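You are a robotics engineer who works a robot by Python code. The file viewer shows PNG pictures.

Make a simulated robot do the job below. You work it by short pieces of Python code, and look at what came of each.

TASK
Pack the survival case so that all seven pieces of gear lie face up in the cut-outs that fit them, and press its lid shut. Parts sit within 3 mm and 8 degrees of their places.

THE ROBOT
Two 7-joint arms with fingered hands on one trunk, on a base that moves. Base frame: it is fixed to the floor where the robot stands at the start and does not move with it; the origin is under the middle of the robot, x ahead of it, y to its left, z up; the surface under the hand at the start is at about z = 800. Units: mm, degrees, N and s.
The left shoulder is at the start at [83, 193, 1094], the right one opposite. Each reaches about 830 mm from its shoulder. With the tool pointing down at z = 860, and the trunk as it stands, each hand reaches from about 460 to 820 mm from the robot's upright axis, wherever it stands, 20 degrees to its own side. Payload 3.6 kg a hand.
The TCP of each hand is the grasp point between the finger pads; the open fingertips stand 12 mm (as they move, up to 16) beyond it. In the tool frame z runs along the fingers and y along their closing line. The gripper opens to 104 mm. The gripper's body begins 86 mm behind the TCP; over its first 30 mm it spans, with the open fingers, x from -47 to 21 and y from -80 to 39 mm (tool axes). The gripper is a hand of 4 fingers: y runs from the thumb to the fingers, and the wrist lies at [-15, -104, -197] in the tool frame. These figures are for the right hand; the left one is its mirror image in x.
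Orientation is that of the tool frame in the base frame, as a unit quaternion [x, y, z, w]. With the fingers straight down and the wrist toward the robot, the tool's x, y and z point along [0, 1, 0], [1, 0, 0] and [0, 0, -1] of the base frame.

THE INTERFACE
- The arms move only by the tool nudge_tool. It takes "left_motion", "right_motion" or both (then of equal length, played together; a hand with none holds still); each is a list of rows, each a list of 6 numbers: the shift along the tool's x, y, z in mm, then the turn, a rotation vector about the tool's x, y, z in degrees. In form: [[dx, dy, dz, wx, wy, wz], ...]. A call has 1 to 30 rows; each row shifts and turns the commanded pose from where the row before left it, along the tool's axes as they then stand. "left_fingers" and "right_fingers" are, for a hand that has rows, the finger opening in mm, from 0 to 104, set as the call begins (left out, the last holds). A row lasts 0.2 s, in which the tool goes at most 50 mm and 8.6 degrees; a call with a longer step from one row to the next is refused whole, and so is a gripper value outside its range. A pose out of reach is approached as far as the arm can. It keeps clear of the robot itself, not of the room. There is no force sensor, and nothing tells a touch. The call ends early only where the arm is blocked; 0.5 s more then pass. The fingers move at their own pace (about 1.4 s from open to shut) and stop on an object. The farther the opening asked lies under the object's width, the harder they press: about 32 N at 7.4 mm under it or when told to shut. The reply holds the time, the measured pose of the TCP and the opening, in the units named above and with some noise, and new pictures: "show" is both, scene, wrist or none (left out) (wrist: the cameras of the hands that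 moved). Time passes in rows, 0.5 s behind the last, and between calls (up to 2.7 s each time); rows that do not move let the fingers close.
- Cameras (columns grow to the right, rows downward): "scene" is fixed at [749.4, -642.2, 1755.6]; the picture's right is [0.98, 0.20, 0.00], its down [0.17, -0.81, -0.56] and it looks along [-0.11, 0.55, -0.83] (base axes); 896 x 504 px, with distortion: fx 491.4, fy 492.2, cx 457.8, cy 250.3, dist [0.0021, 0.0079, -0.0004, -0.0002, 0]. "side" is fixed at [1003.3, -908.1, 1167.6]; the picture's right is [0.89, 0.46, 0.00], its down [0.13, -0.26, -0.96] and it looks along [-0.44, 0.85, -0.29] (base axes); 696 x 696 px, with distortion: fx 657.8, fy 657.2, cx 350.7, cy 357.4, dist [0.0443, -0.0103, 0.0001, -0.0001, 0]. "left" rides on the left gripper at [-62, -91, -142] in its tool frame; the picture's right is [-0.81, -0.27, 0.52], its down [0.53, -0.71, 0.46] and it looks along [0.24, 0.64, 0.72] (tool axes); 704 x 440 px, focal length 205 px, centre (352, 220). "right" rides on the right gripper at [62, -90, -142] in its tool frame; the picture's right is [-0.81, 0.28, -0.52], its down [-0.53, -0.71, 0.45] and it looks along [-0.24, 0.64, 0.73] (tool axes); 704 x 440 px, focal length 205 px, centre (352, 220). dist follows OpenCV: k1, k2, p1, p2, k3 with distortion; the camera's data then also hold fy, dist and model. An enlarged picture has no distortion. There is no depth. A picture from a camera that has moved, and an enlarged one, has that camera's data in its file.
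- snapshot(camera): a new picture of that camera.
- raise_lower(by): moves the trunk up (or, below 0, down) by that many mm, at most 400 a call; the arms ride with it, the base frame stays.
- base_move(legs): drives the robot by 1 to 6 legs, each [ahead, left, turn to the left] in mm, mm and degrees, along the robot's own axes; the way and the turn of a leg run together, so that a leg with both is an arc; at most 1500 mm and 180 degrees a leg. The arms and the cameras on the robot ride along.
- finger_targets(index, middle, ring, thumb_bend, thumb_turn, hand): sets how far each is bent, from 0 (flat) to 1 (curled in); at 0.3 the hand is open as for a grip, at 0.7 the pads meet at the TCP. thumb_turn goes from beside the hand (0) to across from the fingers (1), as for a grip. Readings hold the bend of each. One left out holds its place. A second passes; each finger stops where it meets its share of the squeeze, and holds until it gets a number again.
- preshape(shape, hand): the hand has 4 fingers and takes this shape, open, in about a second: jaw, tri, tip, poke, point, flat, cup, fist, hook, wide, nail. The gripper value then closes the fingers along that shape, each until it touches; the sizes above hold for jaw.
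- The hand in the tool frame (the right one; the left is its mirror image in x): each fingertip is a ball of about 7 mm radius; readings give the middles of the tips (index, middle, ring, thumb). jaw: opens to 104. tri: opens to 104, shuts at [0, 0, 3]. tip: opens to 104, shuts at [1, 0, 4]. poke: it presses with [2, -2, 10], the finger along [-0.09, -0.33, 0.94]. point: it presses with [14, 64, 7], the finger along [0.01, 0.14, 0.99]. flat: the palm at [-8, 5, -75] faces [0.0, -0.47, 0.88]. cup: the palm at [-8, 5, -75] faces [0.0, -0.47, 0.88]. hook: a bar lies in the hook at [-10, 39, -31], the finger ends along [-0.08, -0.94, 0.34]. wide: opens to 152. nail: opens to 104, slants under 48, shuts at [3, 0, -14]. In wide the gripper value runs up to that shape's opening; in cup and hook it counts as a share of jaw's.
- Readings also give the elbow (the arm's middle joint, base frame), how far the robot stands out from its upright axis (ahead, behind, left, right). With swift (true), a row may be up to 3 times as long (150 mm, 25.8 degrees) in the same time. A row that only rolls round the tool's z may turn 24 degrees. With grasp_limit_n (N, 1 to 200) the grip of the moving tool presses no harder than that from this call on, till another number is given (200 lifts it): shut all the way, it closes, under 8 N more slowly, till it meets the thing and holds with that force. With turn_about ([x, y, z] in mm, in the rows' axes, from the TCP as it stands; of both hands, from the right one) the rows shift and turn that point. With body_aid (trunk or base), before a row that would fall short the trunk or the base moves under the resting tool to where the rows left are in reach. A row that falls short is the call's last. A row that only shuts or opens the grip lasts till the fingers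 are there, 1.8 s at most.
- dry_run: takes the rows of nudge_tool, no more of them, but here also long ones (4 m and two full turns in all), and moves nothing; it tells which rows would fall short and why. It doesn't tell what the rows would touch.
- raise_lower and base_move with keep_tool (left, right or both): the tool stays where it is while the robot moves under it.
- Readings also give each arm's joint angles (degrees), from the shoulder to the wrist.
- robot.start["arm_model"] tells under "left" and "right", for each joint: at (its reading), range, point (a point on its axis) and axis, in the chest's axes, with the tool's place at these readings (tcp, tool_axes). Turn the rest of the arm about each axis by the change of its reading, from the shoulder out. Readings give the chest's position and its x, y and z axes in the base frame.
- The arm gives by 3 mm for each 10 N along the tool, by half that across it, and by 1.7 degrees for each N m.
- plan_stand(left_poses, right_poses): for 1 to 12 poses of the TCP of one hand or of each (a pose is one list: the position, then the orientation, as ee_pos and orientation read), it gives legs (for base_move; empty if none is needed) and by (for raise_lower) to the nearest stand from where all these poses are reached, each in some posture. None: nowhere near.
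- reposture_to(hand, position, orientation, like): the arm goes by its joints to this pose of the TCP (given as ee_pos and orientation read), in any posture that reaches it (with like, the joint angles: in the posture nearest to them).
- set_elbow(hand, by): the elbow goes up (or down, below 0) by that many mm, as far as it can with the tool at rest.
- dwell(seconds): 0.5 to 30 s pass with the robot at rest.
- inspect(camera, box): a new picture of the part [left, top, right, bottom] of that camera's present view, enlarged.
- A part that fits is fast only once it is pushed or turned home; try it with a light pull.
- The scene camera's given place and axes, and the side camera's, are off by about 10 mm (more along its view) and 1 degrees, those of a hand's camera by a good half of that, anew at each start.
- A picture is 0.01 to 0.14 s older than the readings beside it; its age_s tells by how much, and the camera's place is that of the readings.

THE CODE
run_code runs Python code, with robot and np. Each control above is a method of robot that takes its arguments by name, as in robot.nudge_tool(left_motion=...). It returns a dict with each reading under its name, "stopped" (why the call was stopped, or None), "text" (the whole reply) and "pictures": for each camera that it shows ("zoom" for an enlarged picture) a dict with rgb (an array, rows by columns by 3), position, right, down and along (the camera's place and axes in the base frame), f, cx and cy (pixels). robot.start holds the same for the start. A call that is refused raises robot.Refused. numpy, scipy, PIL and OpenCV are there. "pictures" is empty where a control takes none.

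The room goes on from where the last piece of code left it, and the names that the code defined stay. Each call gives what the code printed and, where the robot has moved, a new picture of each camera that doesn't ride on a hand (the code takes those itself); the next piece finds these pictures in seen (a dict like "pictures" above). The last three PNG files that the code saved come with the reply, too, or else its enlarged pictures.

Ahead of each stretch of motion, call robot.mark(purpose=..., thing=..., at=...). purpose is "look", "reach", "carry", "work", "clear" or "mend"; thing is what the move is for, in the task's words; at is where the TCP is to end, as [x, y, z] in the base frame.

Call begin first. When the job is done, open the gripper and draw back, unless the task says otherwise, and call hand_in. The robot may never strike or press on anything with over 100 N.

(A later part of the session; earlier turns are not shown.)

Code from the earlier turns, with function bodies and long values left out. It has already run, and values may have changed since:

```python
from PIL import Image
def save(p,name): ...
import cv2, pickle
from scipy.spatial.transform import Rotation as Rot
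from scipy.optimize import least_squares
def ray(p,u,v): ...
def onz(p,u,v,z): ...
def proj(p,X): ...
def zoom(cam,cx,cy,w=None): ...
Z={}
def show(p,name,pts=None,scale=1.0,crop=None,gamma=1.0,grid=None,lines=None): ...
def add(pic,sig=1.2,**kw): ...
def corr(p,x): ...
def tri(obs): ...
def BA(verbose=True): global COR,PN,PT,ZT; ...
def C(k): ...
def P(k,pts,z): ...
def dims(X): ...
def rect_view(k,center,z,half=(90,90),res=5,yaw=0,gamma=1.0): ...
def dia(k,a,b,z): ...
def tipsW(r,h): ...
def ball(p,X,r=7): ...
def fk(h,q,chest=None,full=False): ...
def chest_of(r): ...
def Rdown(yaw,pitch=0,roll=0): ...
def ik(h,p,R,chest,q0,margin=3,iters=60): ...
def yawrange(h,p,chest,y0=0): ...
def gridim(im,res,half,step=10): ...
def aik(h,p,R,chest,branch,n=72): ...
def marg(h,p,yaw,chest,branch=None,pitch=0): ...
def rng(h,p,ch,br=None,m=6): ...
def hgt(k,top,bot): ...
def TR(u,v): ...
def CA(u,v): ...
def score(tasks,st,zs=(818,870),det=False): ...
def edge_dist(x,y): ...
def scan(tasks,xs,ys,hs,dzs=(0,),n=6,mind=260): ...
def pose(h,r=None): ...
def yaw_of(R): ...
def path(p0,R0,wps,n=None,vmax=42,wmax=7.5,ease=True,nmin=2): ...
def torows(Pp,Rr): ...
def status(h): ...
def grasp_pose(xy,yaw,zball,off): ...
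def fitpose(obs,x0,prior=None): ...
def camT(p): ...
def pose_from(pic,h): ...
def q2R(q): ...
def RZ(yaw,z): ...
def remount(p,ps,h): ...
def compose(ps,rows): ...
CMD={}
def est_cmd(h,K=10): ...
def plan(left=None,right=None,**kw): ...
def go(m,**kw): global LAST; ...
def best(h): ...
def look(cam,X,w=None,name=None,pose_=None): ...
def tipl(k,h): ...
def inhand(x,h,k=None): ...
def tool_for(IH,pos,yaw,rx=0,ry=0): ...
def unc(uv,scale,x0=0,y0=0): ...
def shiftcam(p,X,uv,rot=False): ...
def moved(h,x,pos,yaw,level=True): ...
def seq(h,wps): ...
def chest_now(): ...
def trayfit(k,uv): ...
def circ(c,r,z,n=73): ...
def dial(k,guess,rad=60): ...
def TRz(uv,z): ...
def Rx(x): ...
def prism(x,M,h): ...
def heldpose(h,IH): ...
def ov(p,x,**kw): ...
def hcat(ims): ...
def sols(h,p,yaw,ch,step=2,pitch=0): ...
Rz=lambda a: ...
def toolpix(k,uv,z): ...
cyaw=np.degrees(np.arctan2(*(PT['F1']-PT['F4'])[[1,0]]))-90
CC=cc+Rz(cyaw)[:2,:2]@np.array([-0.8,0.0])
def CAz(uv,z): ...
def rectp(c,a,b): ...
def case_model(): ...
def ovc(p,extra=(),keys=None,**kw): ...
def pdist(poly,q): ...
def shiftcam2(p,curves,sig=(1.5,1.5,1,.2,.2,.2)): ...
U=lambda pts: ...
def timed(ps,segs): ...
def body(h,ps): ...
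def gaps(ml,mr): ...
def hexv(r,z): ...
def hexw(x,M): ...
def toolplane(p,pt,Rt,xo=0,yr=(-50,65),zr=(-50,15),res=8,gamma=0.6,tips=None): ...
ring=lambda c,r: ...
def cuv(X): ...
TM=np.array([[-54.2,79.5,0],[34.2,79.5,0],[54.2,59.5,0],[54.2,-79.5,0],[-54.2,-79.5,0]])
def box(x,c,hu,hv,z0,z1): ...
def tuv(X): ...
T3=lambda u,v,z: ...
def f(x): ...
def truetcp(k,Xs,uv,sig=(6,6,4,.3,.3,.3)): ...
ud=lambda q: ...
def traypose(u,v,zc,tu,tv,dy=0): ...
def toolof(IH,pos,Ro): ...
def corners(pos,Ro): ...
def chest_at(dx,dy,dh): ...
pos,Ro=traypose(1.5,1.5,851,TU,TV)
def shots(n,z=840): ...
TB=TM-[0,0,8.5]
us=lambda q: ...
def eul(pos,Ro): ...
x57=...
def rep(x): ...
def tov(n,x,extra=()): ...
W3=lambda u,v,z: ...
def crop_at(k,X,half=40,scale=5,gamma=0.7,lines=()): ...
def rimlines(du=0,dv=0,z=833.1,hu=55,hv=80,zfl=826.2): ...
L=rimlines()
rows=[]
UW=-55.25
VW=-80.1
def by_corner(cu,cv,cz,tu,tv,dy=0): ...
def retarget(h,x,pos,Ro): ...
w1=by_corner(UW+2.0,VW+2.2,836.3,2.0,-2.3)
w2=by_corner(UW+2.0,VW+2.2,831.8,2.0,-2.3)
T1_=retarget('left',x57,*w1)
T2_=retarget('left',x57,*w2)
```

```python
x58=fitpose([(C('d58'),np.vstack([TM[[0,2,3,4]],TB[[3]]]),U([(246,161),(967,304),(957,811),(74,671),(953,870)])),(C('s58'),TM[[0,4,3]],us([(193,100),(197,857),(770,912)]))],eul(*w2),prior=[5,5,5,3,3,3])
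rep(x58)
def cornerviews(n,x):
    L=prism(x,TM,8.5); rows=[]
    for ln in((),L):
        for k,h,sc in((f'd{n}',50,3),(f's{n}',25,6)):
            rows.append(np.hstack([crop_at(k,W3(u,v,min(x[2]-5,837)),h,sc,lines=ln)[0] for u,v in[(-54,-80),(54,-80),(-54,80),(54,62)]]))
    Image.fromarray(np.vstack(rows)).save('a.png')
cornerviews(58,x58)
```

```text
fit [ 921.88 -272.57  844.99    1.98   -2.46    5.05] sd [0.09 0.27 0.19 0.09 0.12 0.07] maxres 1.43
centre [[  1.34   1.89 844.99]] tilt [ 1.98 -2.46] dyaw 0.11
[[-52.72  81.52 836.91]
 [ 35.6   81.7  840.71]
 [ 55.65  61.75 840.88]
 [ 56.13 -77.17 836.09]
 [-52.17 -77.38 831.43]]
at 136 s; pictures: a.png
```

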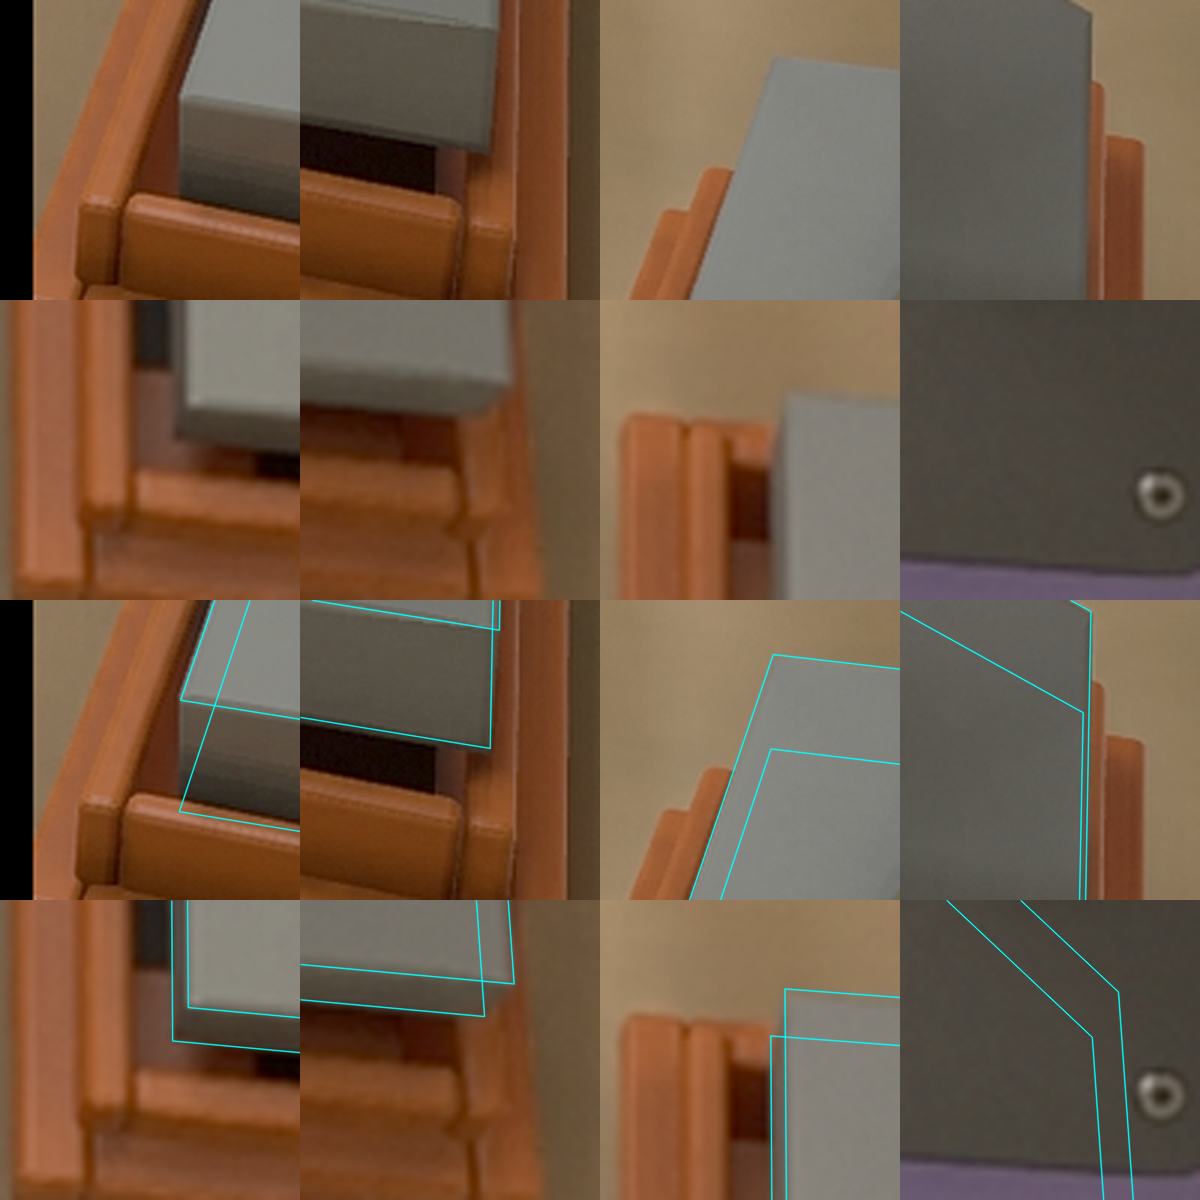

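```python
w1=by_corner(UW+0.0,VW-0.3,831.0,2.0,-2.3,0.03); w2=by_corner(UW+0.0,VW-0.3,828.3,1.7,-2.0,0.03)
print(corners(*w2).round(1))
T1_=retarget('left',x58,*w1); T2_=retarget('left',x58,*w2); print(T1_[0]-CMD['left'][0],T2_[0]-CMD['left'][0])
go(seq('left',[T1_,(*T2_,2)]))
shots(59)
show(Z['d59'],'b.png',scale=1.5,gamma=0.7); show(Z['s59'],'c.png',scale=2,crop=(220,0,680,504),gamma=0.7)
cornerviews(59,eul(*w2))
```

```text
[[-55.5  78.5 833. ]
 [ 32.8  78.6 836.1]
 [ 52.9  58.6 836.2]
 [ 53.1 -80.3 832.1]
 [-55.3 -80.4 828.3]]
[-2.61156332 -3.34716313 -0.55735269] [-2.46738554 -3.20451481 -3.95756911]
t 137.1 stopped None rows [3]
left pos [ 920.2 -275.8  853.1] err [-0.3  0.2 -1.7] rot err [ 0.08 -0.09 -0.17] yaw -85.0 open 5.0 
  tips [[-9.0, 9.9, 4.5], [9.1, 10.5, 3.6], [24.9, -4.4, -66.1], [0.0, -11.4, 2.6]] q [120.1, 24.3, -93.2, 63.1, 115.0, -58.5, -50.4] elbow [693.6, -1.8, 1076.4]
at 137 s; pictures: scene, side, b.png, c.png, a.png
```

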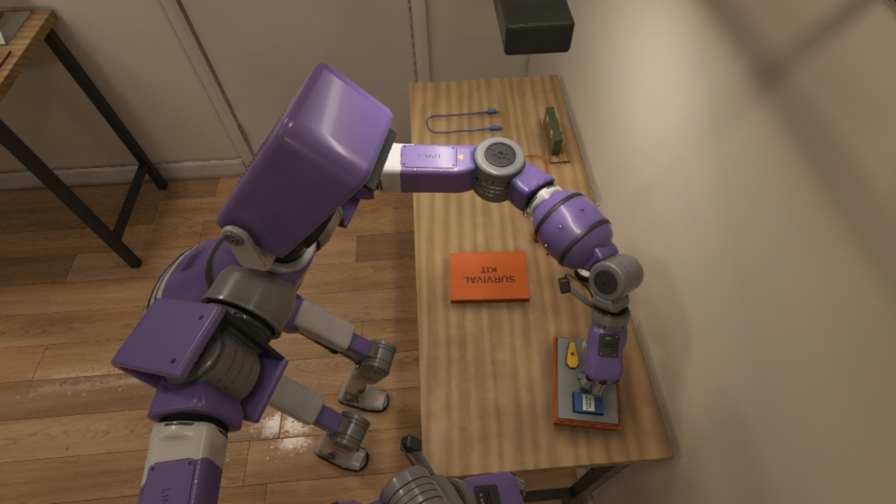

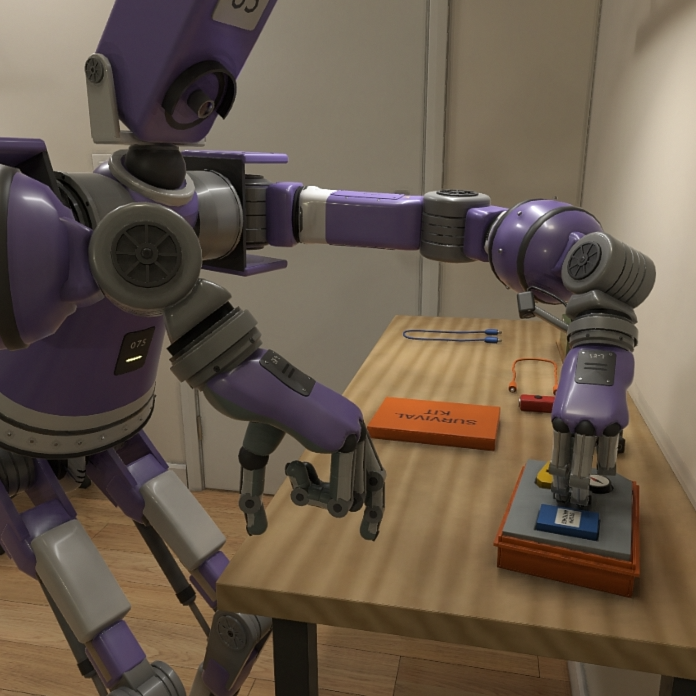

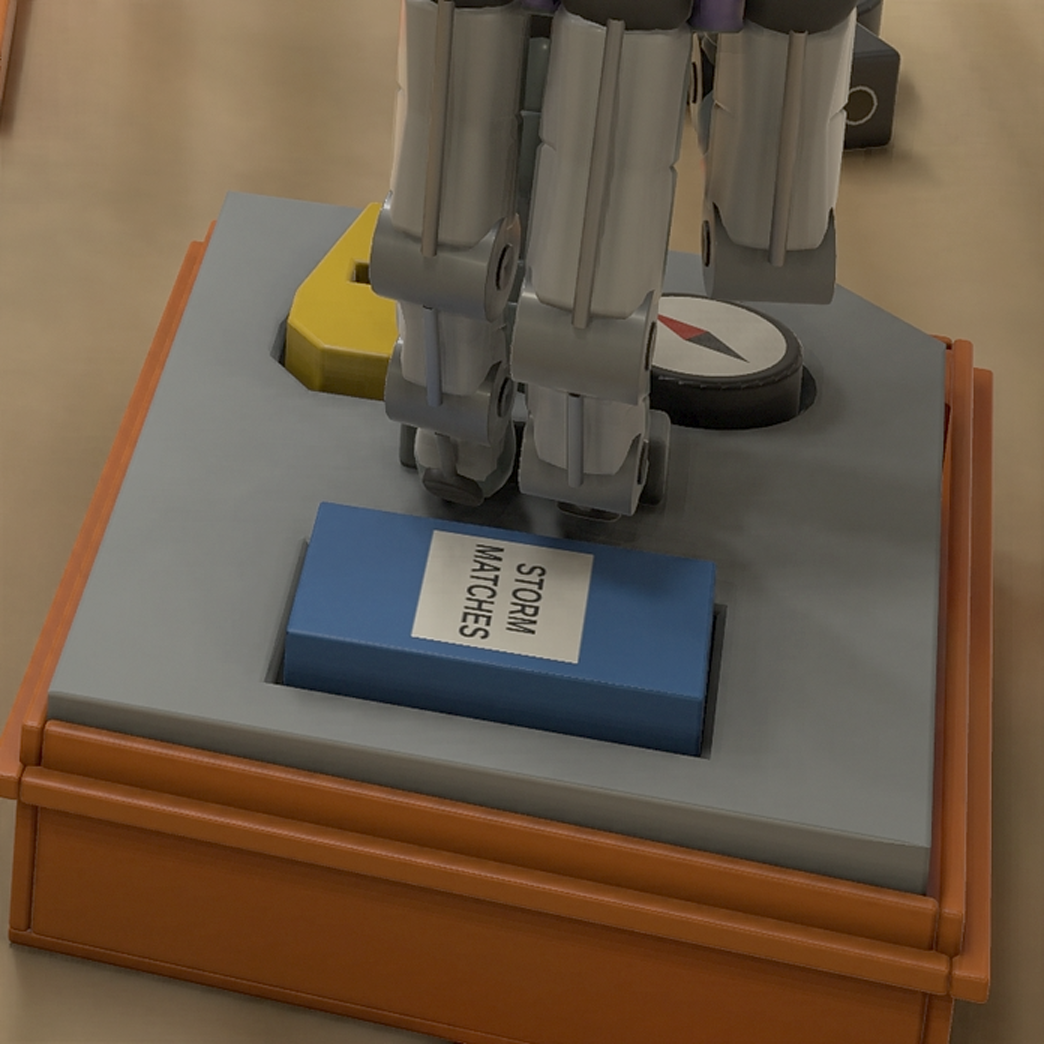

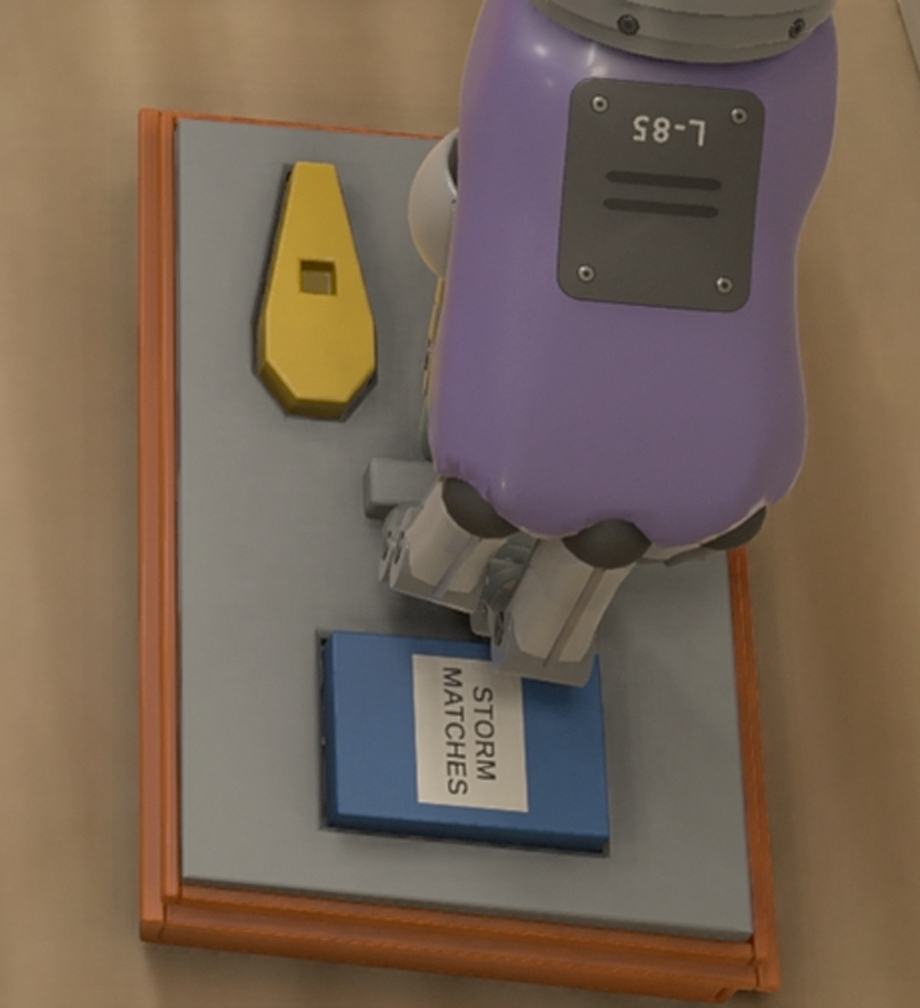

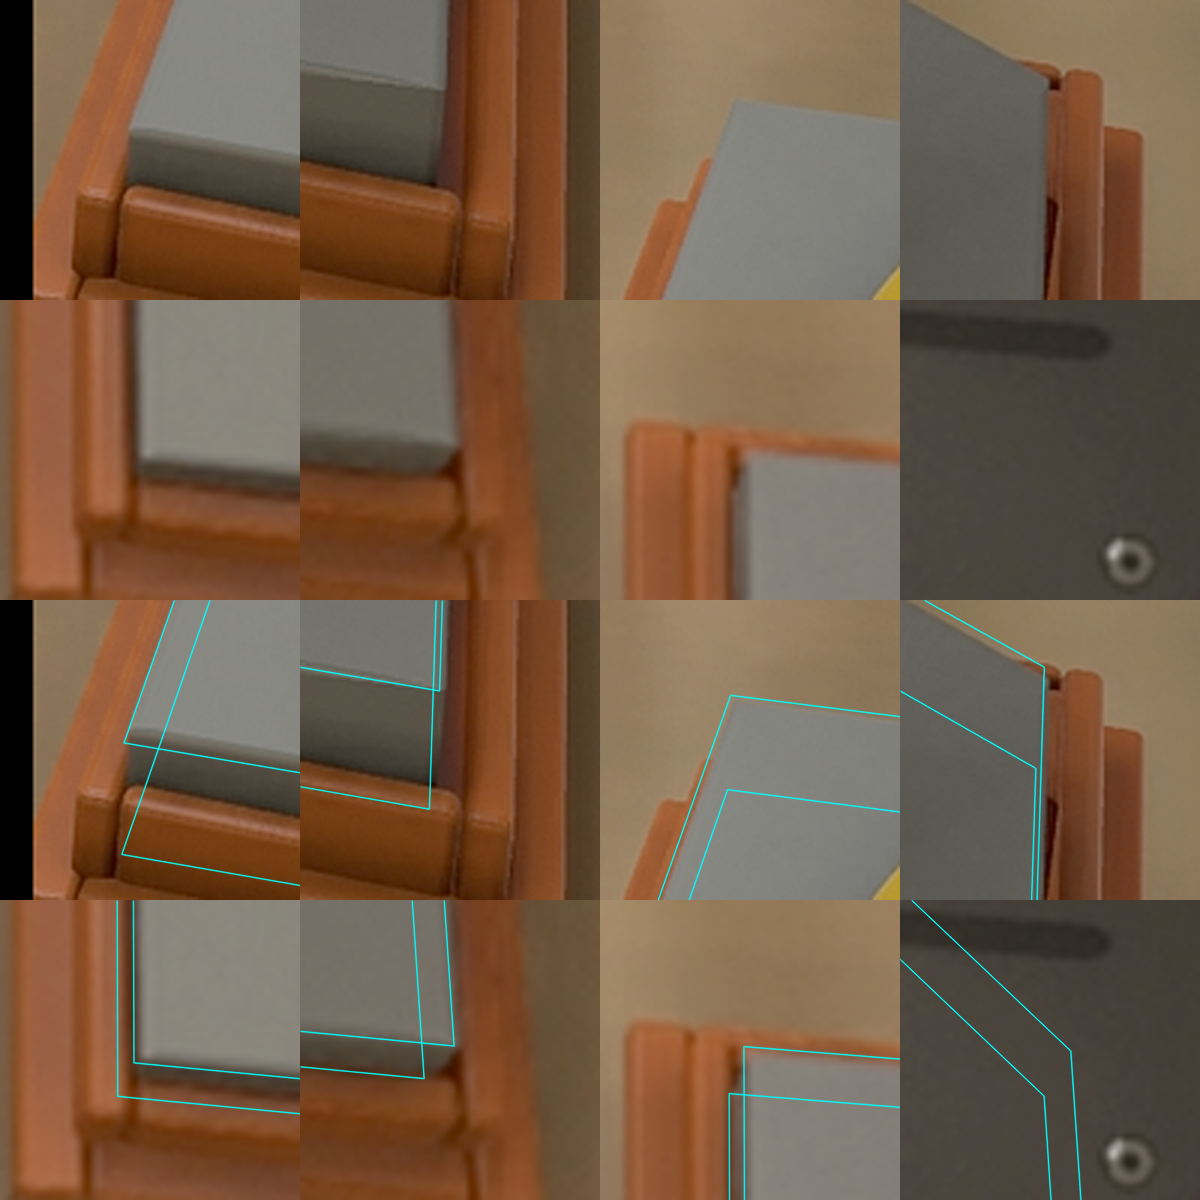

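```python
x59=fitpose([(C('d59'),TM[[0,2,3,4]],U([(229,191),(946,347),(931,846),(49,692)])),(C('s59'),TM[[0,4,3]],us([(179,119),(183,878),(751,932)]))],eul(*w2),prior=[5,5,5,3,3,3])
rep(x59)
c5=corners(x59[:3],Rx(x59))[4]
# keep the hand's own turn small: the tray may have yielded in the fingers
w1=by_corner(c5[0]+0.2,c5[1]+0.1,826.5,0.6,-0.8,0.0); w2=by_corner(c5[0]+0.4,c5[1]+0.3,823.0,0,0,0.0)
print(corners(*w1).round(1))
T1_=retarget('left',x59,*w1); T2_=retarget('left',x59,*w2); print(T1_[0]-CMD['left'][0],T2_[0]-CMD['left'][0])
go(seq('left',[(*T1_,2),(*T2_,2)]))
shots(60)
show(Z['d60'],'b.png',scale=1.5,gamma=0.7); show(Z['s60'],'c.png',scale=2,crop=(220,0,680,504),gamma=0.7)
cornerviews(60,eul(*w2))
```

```text
fit [ 919.78 -275.9   840.87    1.08   -1.53    4.95] sd [0.1  0.27 0.19 0.09 0.13 0.07] maxres 1.21
centre [[ -1.04  -1.24 840.87]] tilt [ 1.08 -1.53] dyaw 0.01
[[-55.04  78.4  832.42]
 [ 33.33  78.41 834.78]
 [ 53.33  58.42 834.94]
 [ 53.42 -80.56 832.32]
 [-54.94 -80.58 829.42]]
[[-54.8  78.5 828.2]
 [ 33.6  78.5 829.4]
 [ 53.6  58.5 829.5]
 [ 53.7 -80.5 828. ]
 [-54.7 -80.5 826.5]]
[ 0.51423416  0.33470151 -4.28711247] [ 1.00414588  0.81756513 -9.38906316]
t 138.3 stopped None rows [4]
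left pos [ 920.8 -275.6  844.7] err [-0.7 -0.4 -0.7] rot err [ 0.08 -0.2  -0.26] yaw -85.2 open 5.1 
  tips [[-9.0, 9.9, 4.5], [9.1, 10.5, 3.6], [24.9, -4.4, -66.1], [-0.6, -10.5, 3.5]] q [118.3, 23.9, -91.9, 60.7, 116.4, -59.2, -52.8] elbow [693.4, -3.5, 1072.2]
at 138 s; pictures: scene, side, b.png, c.png, a.png
```

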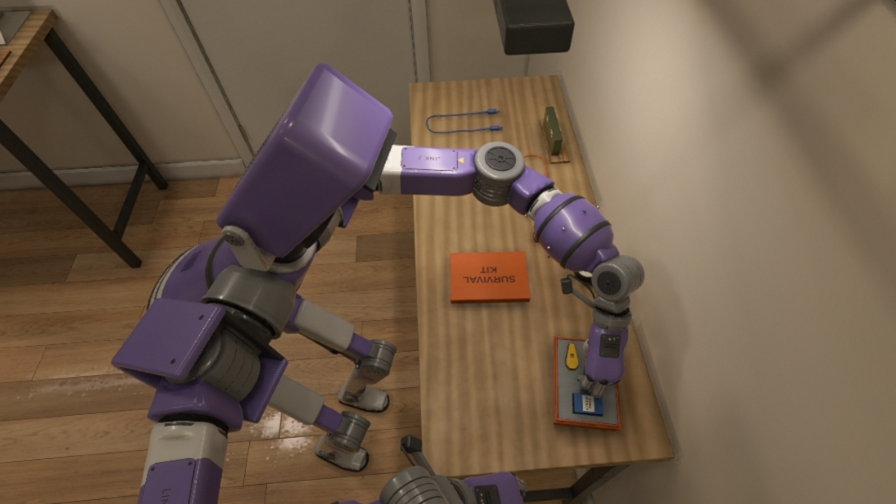

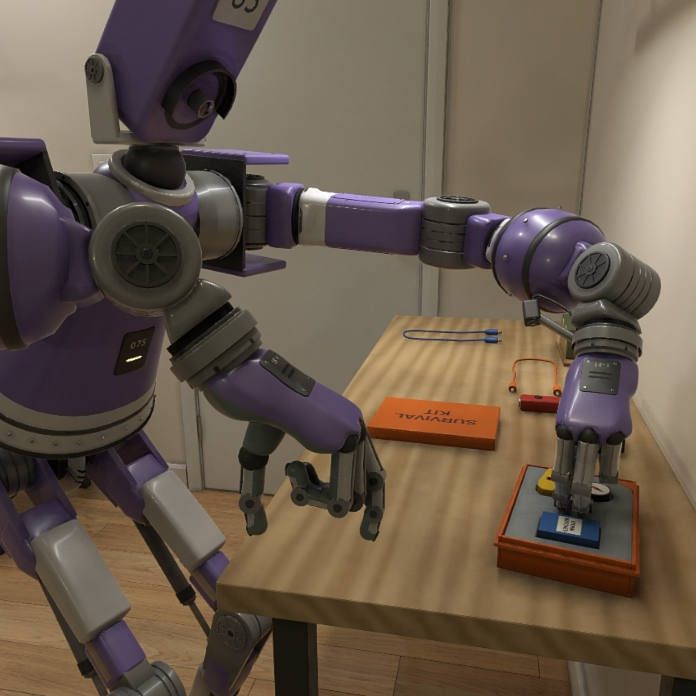

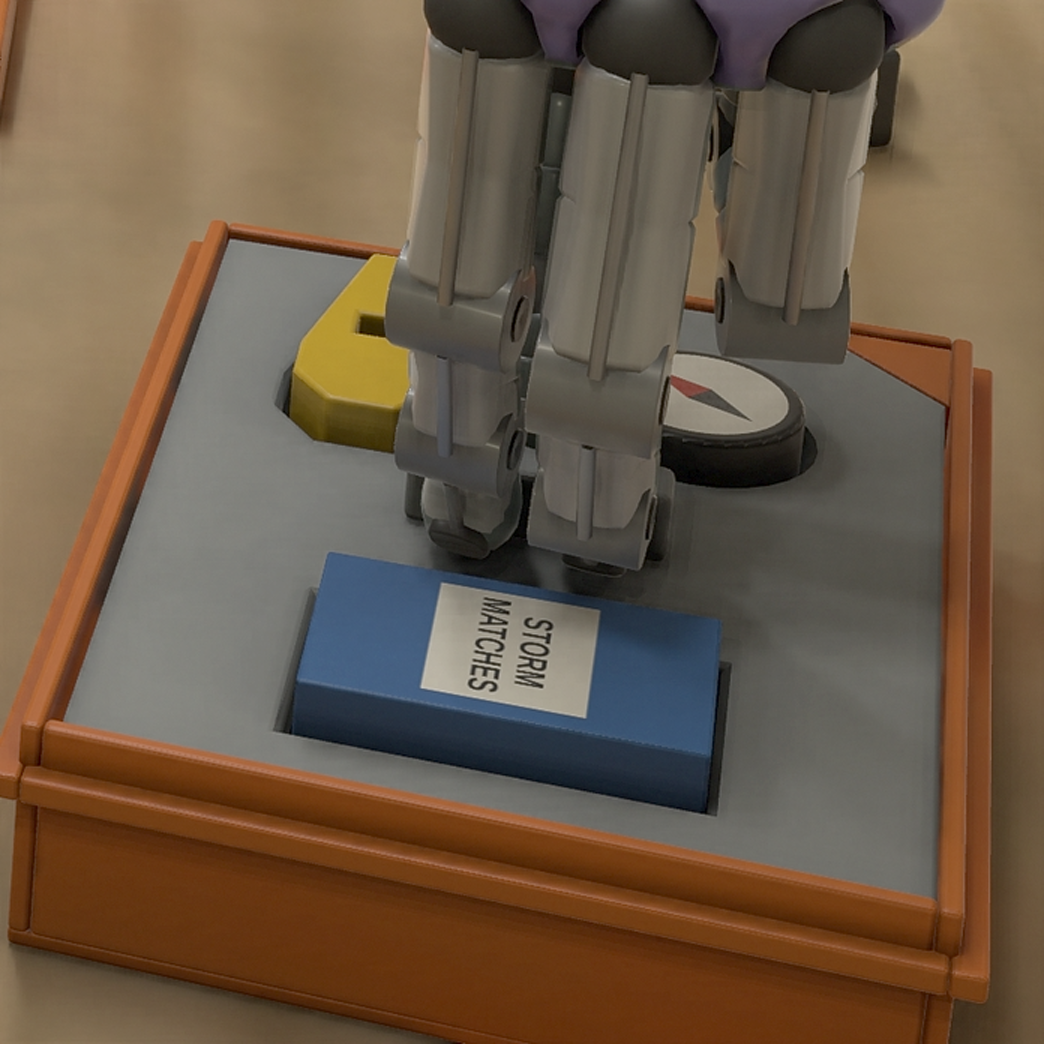

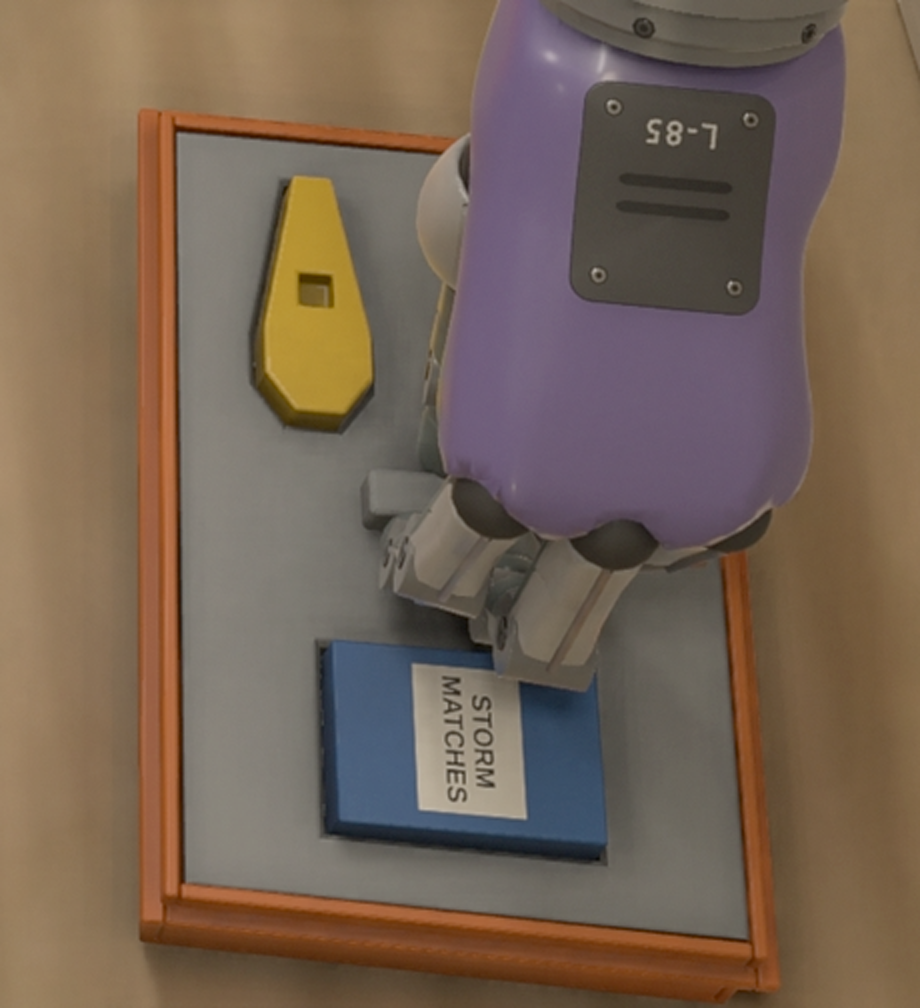

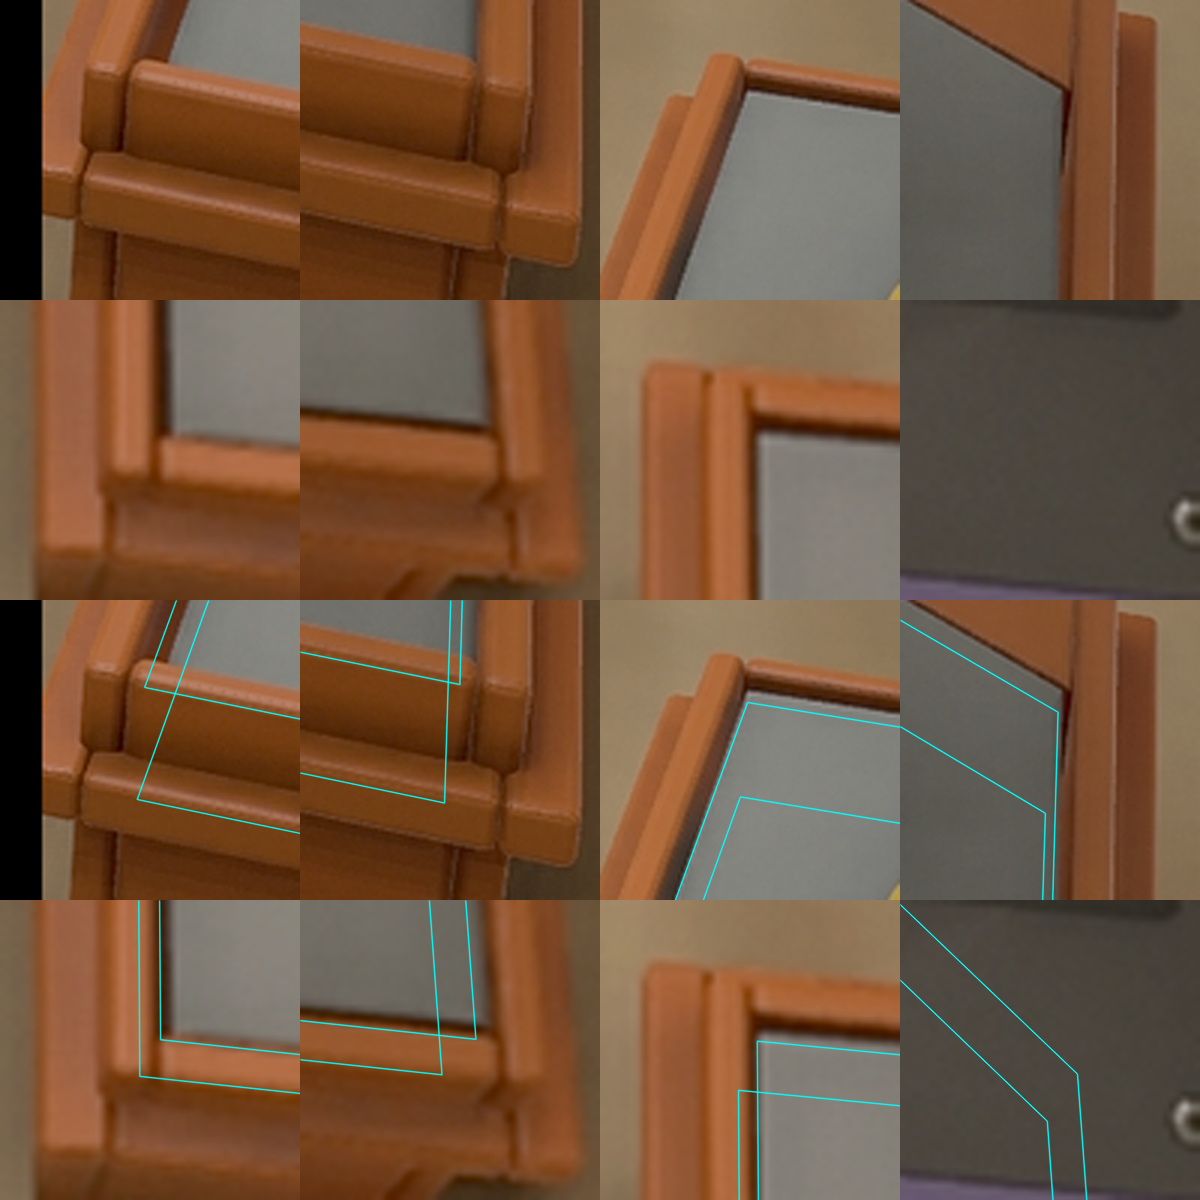

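```python
p,R=CMD['left']
go(seq('left',[(p+[0,0,-1.6],R)]))
robot.mark(purpose='clear',thing='tray',at=(p+[0,0,45]).round(1).tolist())
go({'left_motion':[[0.]*6]*2},left_fingers=18)
shots(61)
show(Z['d61'],'b.png',scale=1.5,gamma=0.7); show(Z['s61'],'c.png',scale=2,crop=(220,0,680,504),gamma=0.7)
cornerviews(61,eul(*w2))
```

```text
t 138.8 stopped None rows [1]
left pos [ 922.  -275.8  844.5] err [ 0.5 -0.6  0.7] rot err [ 0.08 -0.32 -0.26] yaw -85.2 open 5.1 
  tips [[-9.0, 9.9, 4.5], [9.1, 10.5, 3.6], [24.9, -4.4, -66.1], [-0.6, -10.5, 3.5]] q [118.2, 24.1, -92.0, 61.1, 116.2, -58.9, -52.6] elbow [691.0, 0.7, 1068.2]
t 140.2 stopped None rows [2]
left pos [ 921.8 -275.7  844.5] err [ 0.3 -0.5  0.7] rot err [ 0.08 -0.32 -0.26] yaw -85.2 open 16.7 
  tips [[-8.9, 16.0, 4.3], [8.5, 16.0, 3.7], [24.7, -6.8, -55.6], [0.2, -18.4, 2.8]] q [118.2, 24.1, -92.0, 61.1, 116.2, -58.9, -52.6] elbow [691.0, 0.7, 1068.2]
at 140 s; pictures: scene, side, b.png, c.png, a.png
```

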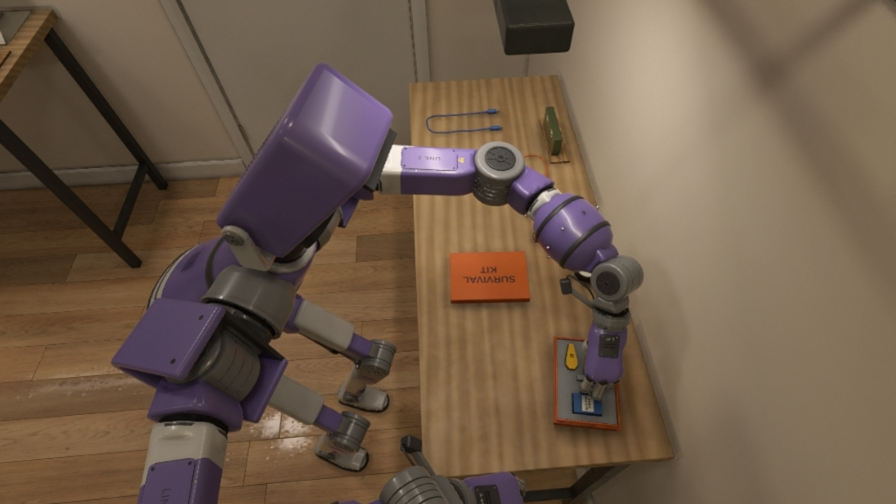

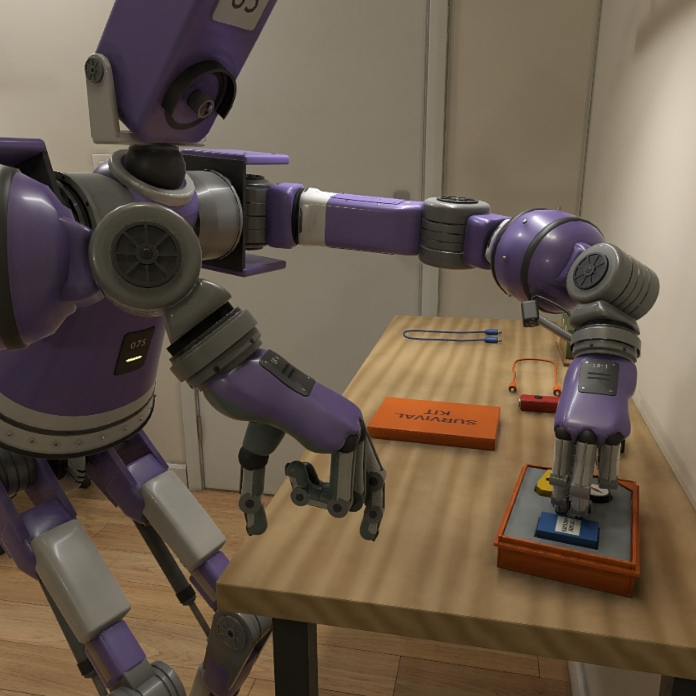

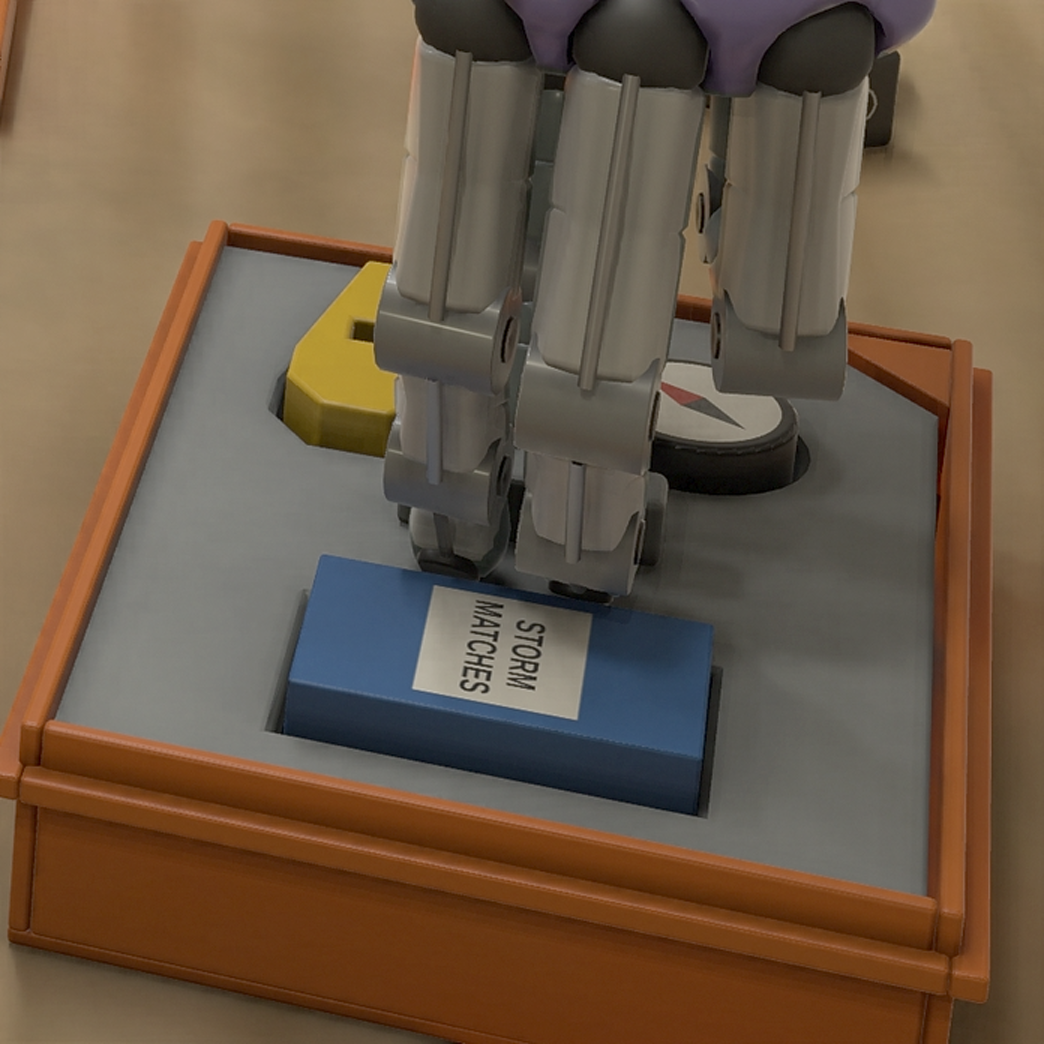

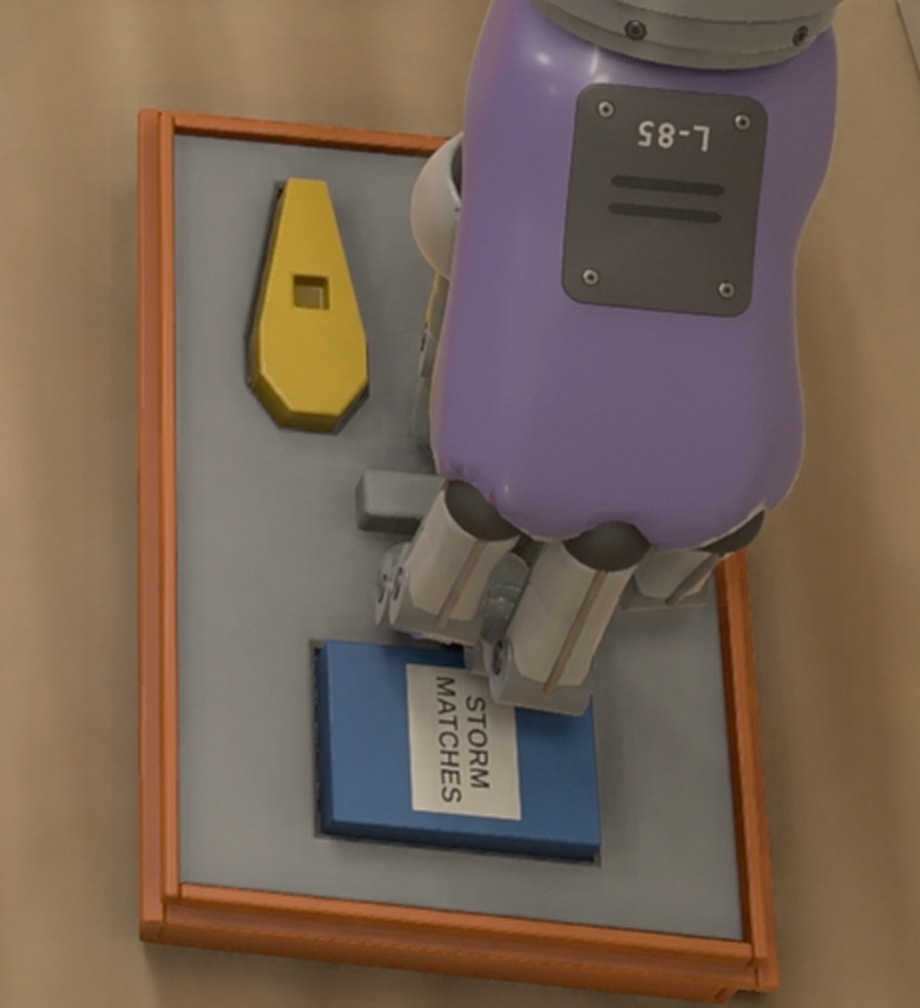

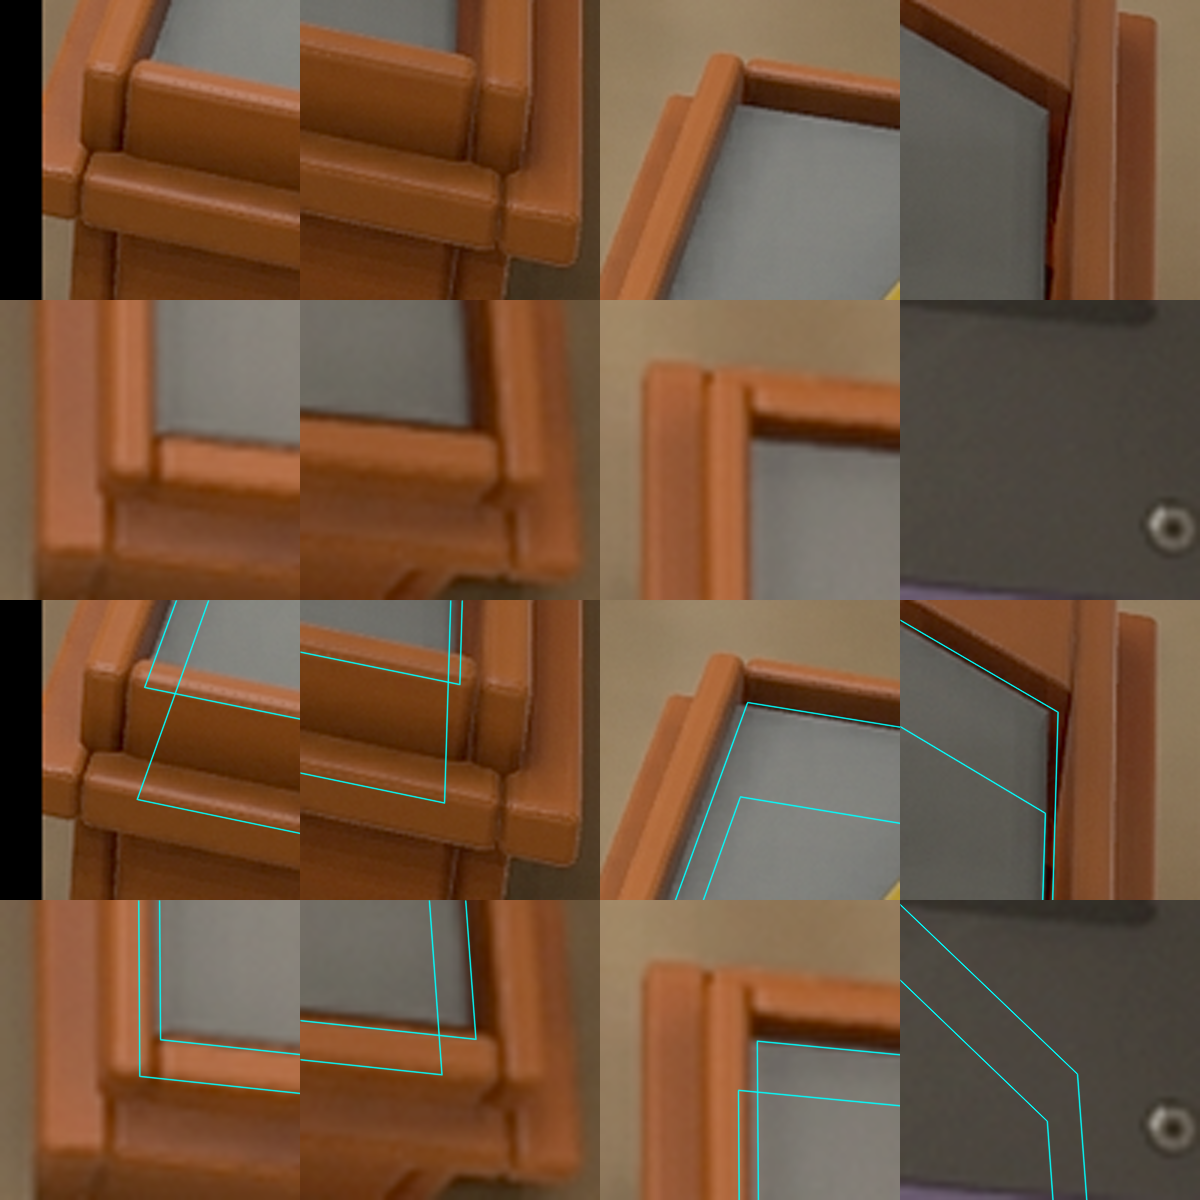

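```python
look('side',[699,-68,812],w=150,name='d61L'); look('scene',[699,-68,812],name='s61L')
show(Z['d61L'],'a.png',scale=1.7,crop=(0,180,696,520),gamma=0.8); show(Z['s61L'],'b.png',scale=2,crop=(150,60,750,450),gamma=0.8)
print({k:np.round(v,1).tolist() for k,v in PT.items() if k[0] in 'L'})
im=hcat([show(Z['l_lid'],None,gamma=0.8),show(Z['r_lid'],None,gamma=0.8)]) if True else None
Image.fromarray(im).save('c.png') if im is not None else None
```

```text
{'LA': [601.3, -26.4, 817.2], 'LB': [769.9, 10.4, 817.2], 'LC': [796.1, -109.1, 817.2], 'LD': [627.8, -145.8, 817.2]}
Traceback (most recent call last):
  File "code131", line 5, in <module>
    Image.fromarray(im).save('c.png') if im is not None else None
    ~~~~~~~~~~~~~~~^^^^
TypeError: a bytes-like object is required, not 'Image'
at 140 s; pictures: a.png, b.png
```

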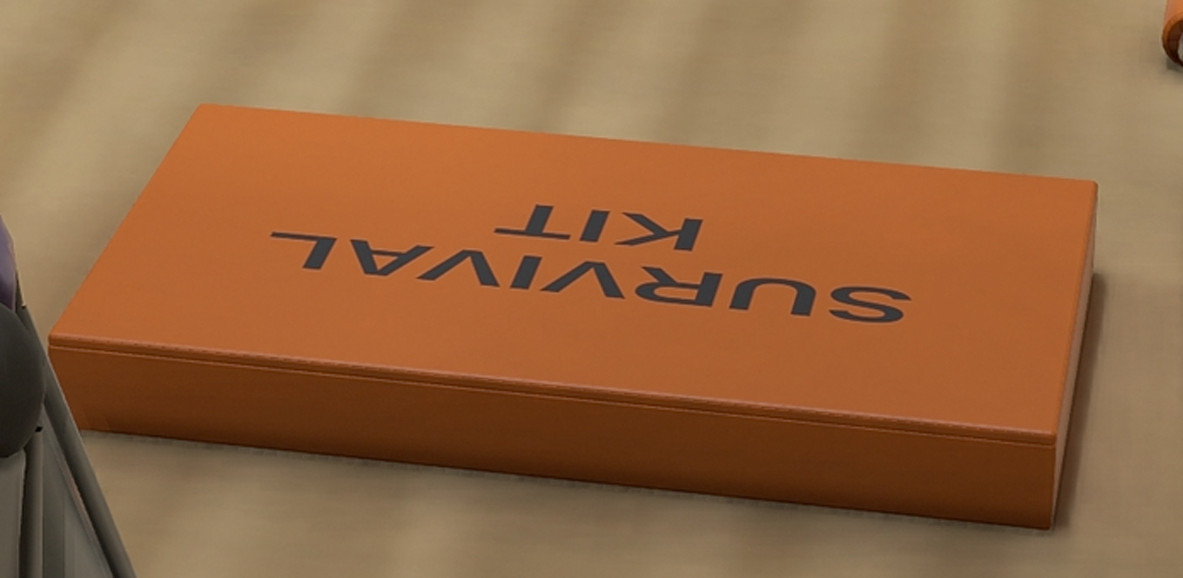

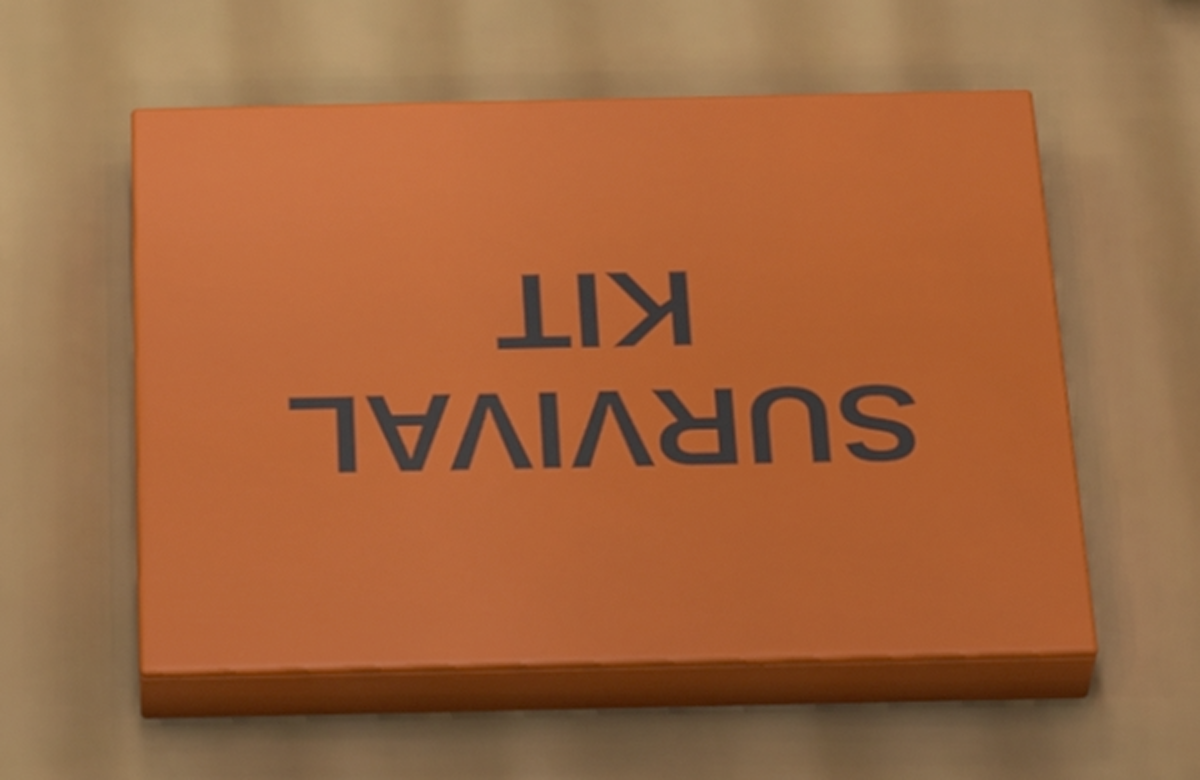

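```python
dq=unc([(200,102),(1099,180),(1057,434),(49,335),(1051,529)],1.7,0,180); sq=unc([(132,109),(1031,89),(1098,652),(140,672),(1088,696),(142,718)],2,150,60)
def LMod(a,b,h): 
    t=np.array([[-a,b,0],[a,b,0],[a,-b,0],[-a,-b,0]]); return t,t-[0,0,h]
def f(y):
    t,b=LMod(*y[4:7]); Rm=Rz(y[3]); w=lambda M:M@Rm.T+y[:3]
    return np.r_[(proj(C('d61L'),w(np.vstack([t,b[2]])))-dq).ravel(),(proj(C('s61L'),w(np.vstack([t,b[2],b[3]])))-sq).ravel()]
s=least_squares(f,[699,-68,817.6,12.4,86.4,61.3,17]); print(s.x.round(2),s.fun.round(1))
xl=np.r_[s.x[:3],0,0,s.x[3]]; LT,LB=LMod(*s.x[4:7]); lyaw=s.x[3]
pl,Rl=CMD['left']
Rg=Rdown(lyaw-90,0)
m1=timed(CMD['left'],[([(pl+[0,0,8],Rl)],1,False),([(pl+[-6,6,40],Rl)],2,False)])
A=compose(CMD['left'],m1)
g=np.r_[xl[:2],803]
m2=torows(*path(*A,[(np.r_[g[:2]+[22,-20],868],Rg),(g+[0,0,30],Rg),(g,Rg)]))
T=(np.r_[CC[:2],830],Rdown(cyaw,0))
m3=torows(*path(g,Rg,[(g+[0,0,50],Rg),(T[0]+[0,0,30],T[1]),T]))
print(len(m1),len(m2),len(m3)); print(robot.dry_run(left_motion=m1+m2+m3)['text'][:600])
```

```text
[698.85 -67.89 817.84  12.31  86.35  61.35  17.14] [-0.   0.4 -0.5  0.2 -0.1  0.  -0.3 -0.3  0.1 -0.1  0.1 -0.3  0.4 -0.1  0.3 -0.4  0.2  0.2 -0.1  0.4  0.1 -0.1]
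3 11 14
every row is in reach
left fingertips at the last pose, as now bent (base frame): [[937.0, -283.0, 825.0], [936.0, -266.0, 825.0], [911.0, -251.0, 885.0], [903.0, -277.0, 826.0]]
at 140 s; pictures: scene, side
```

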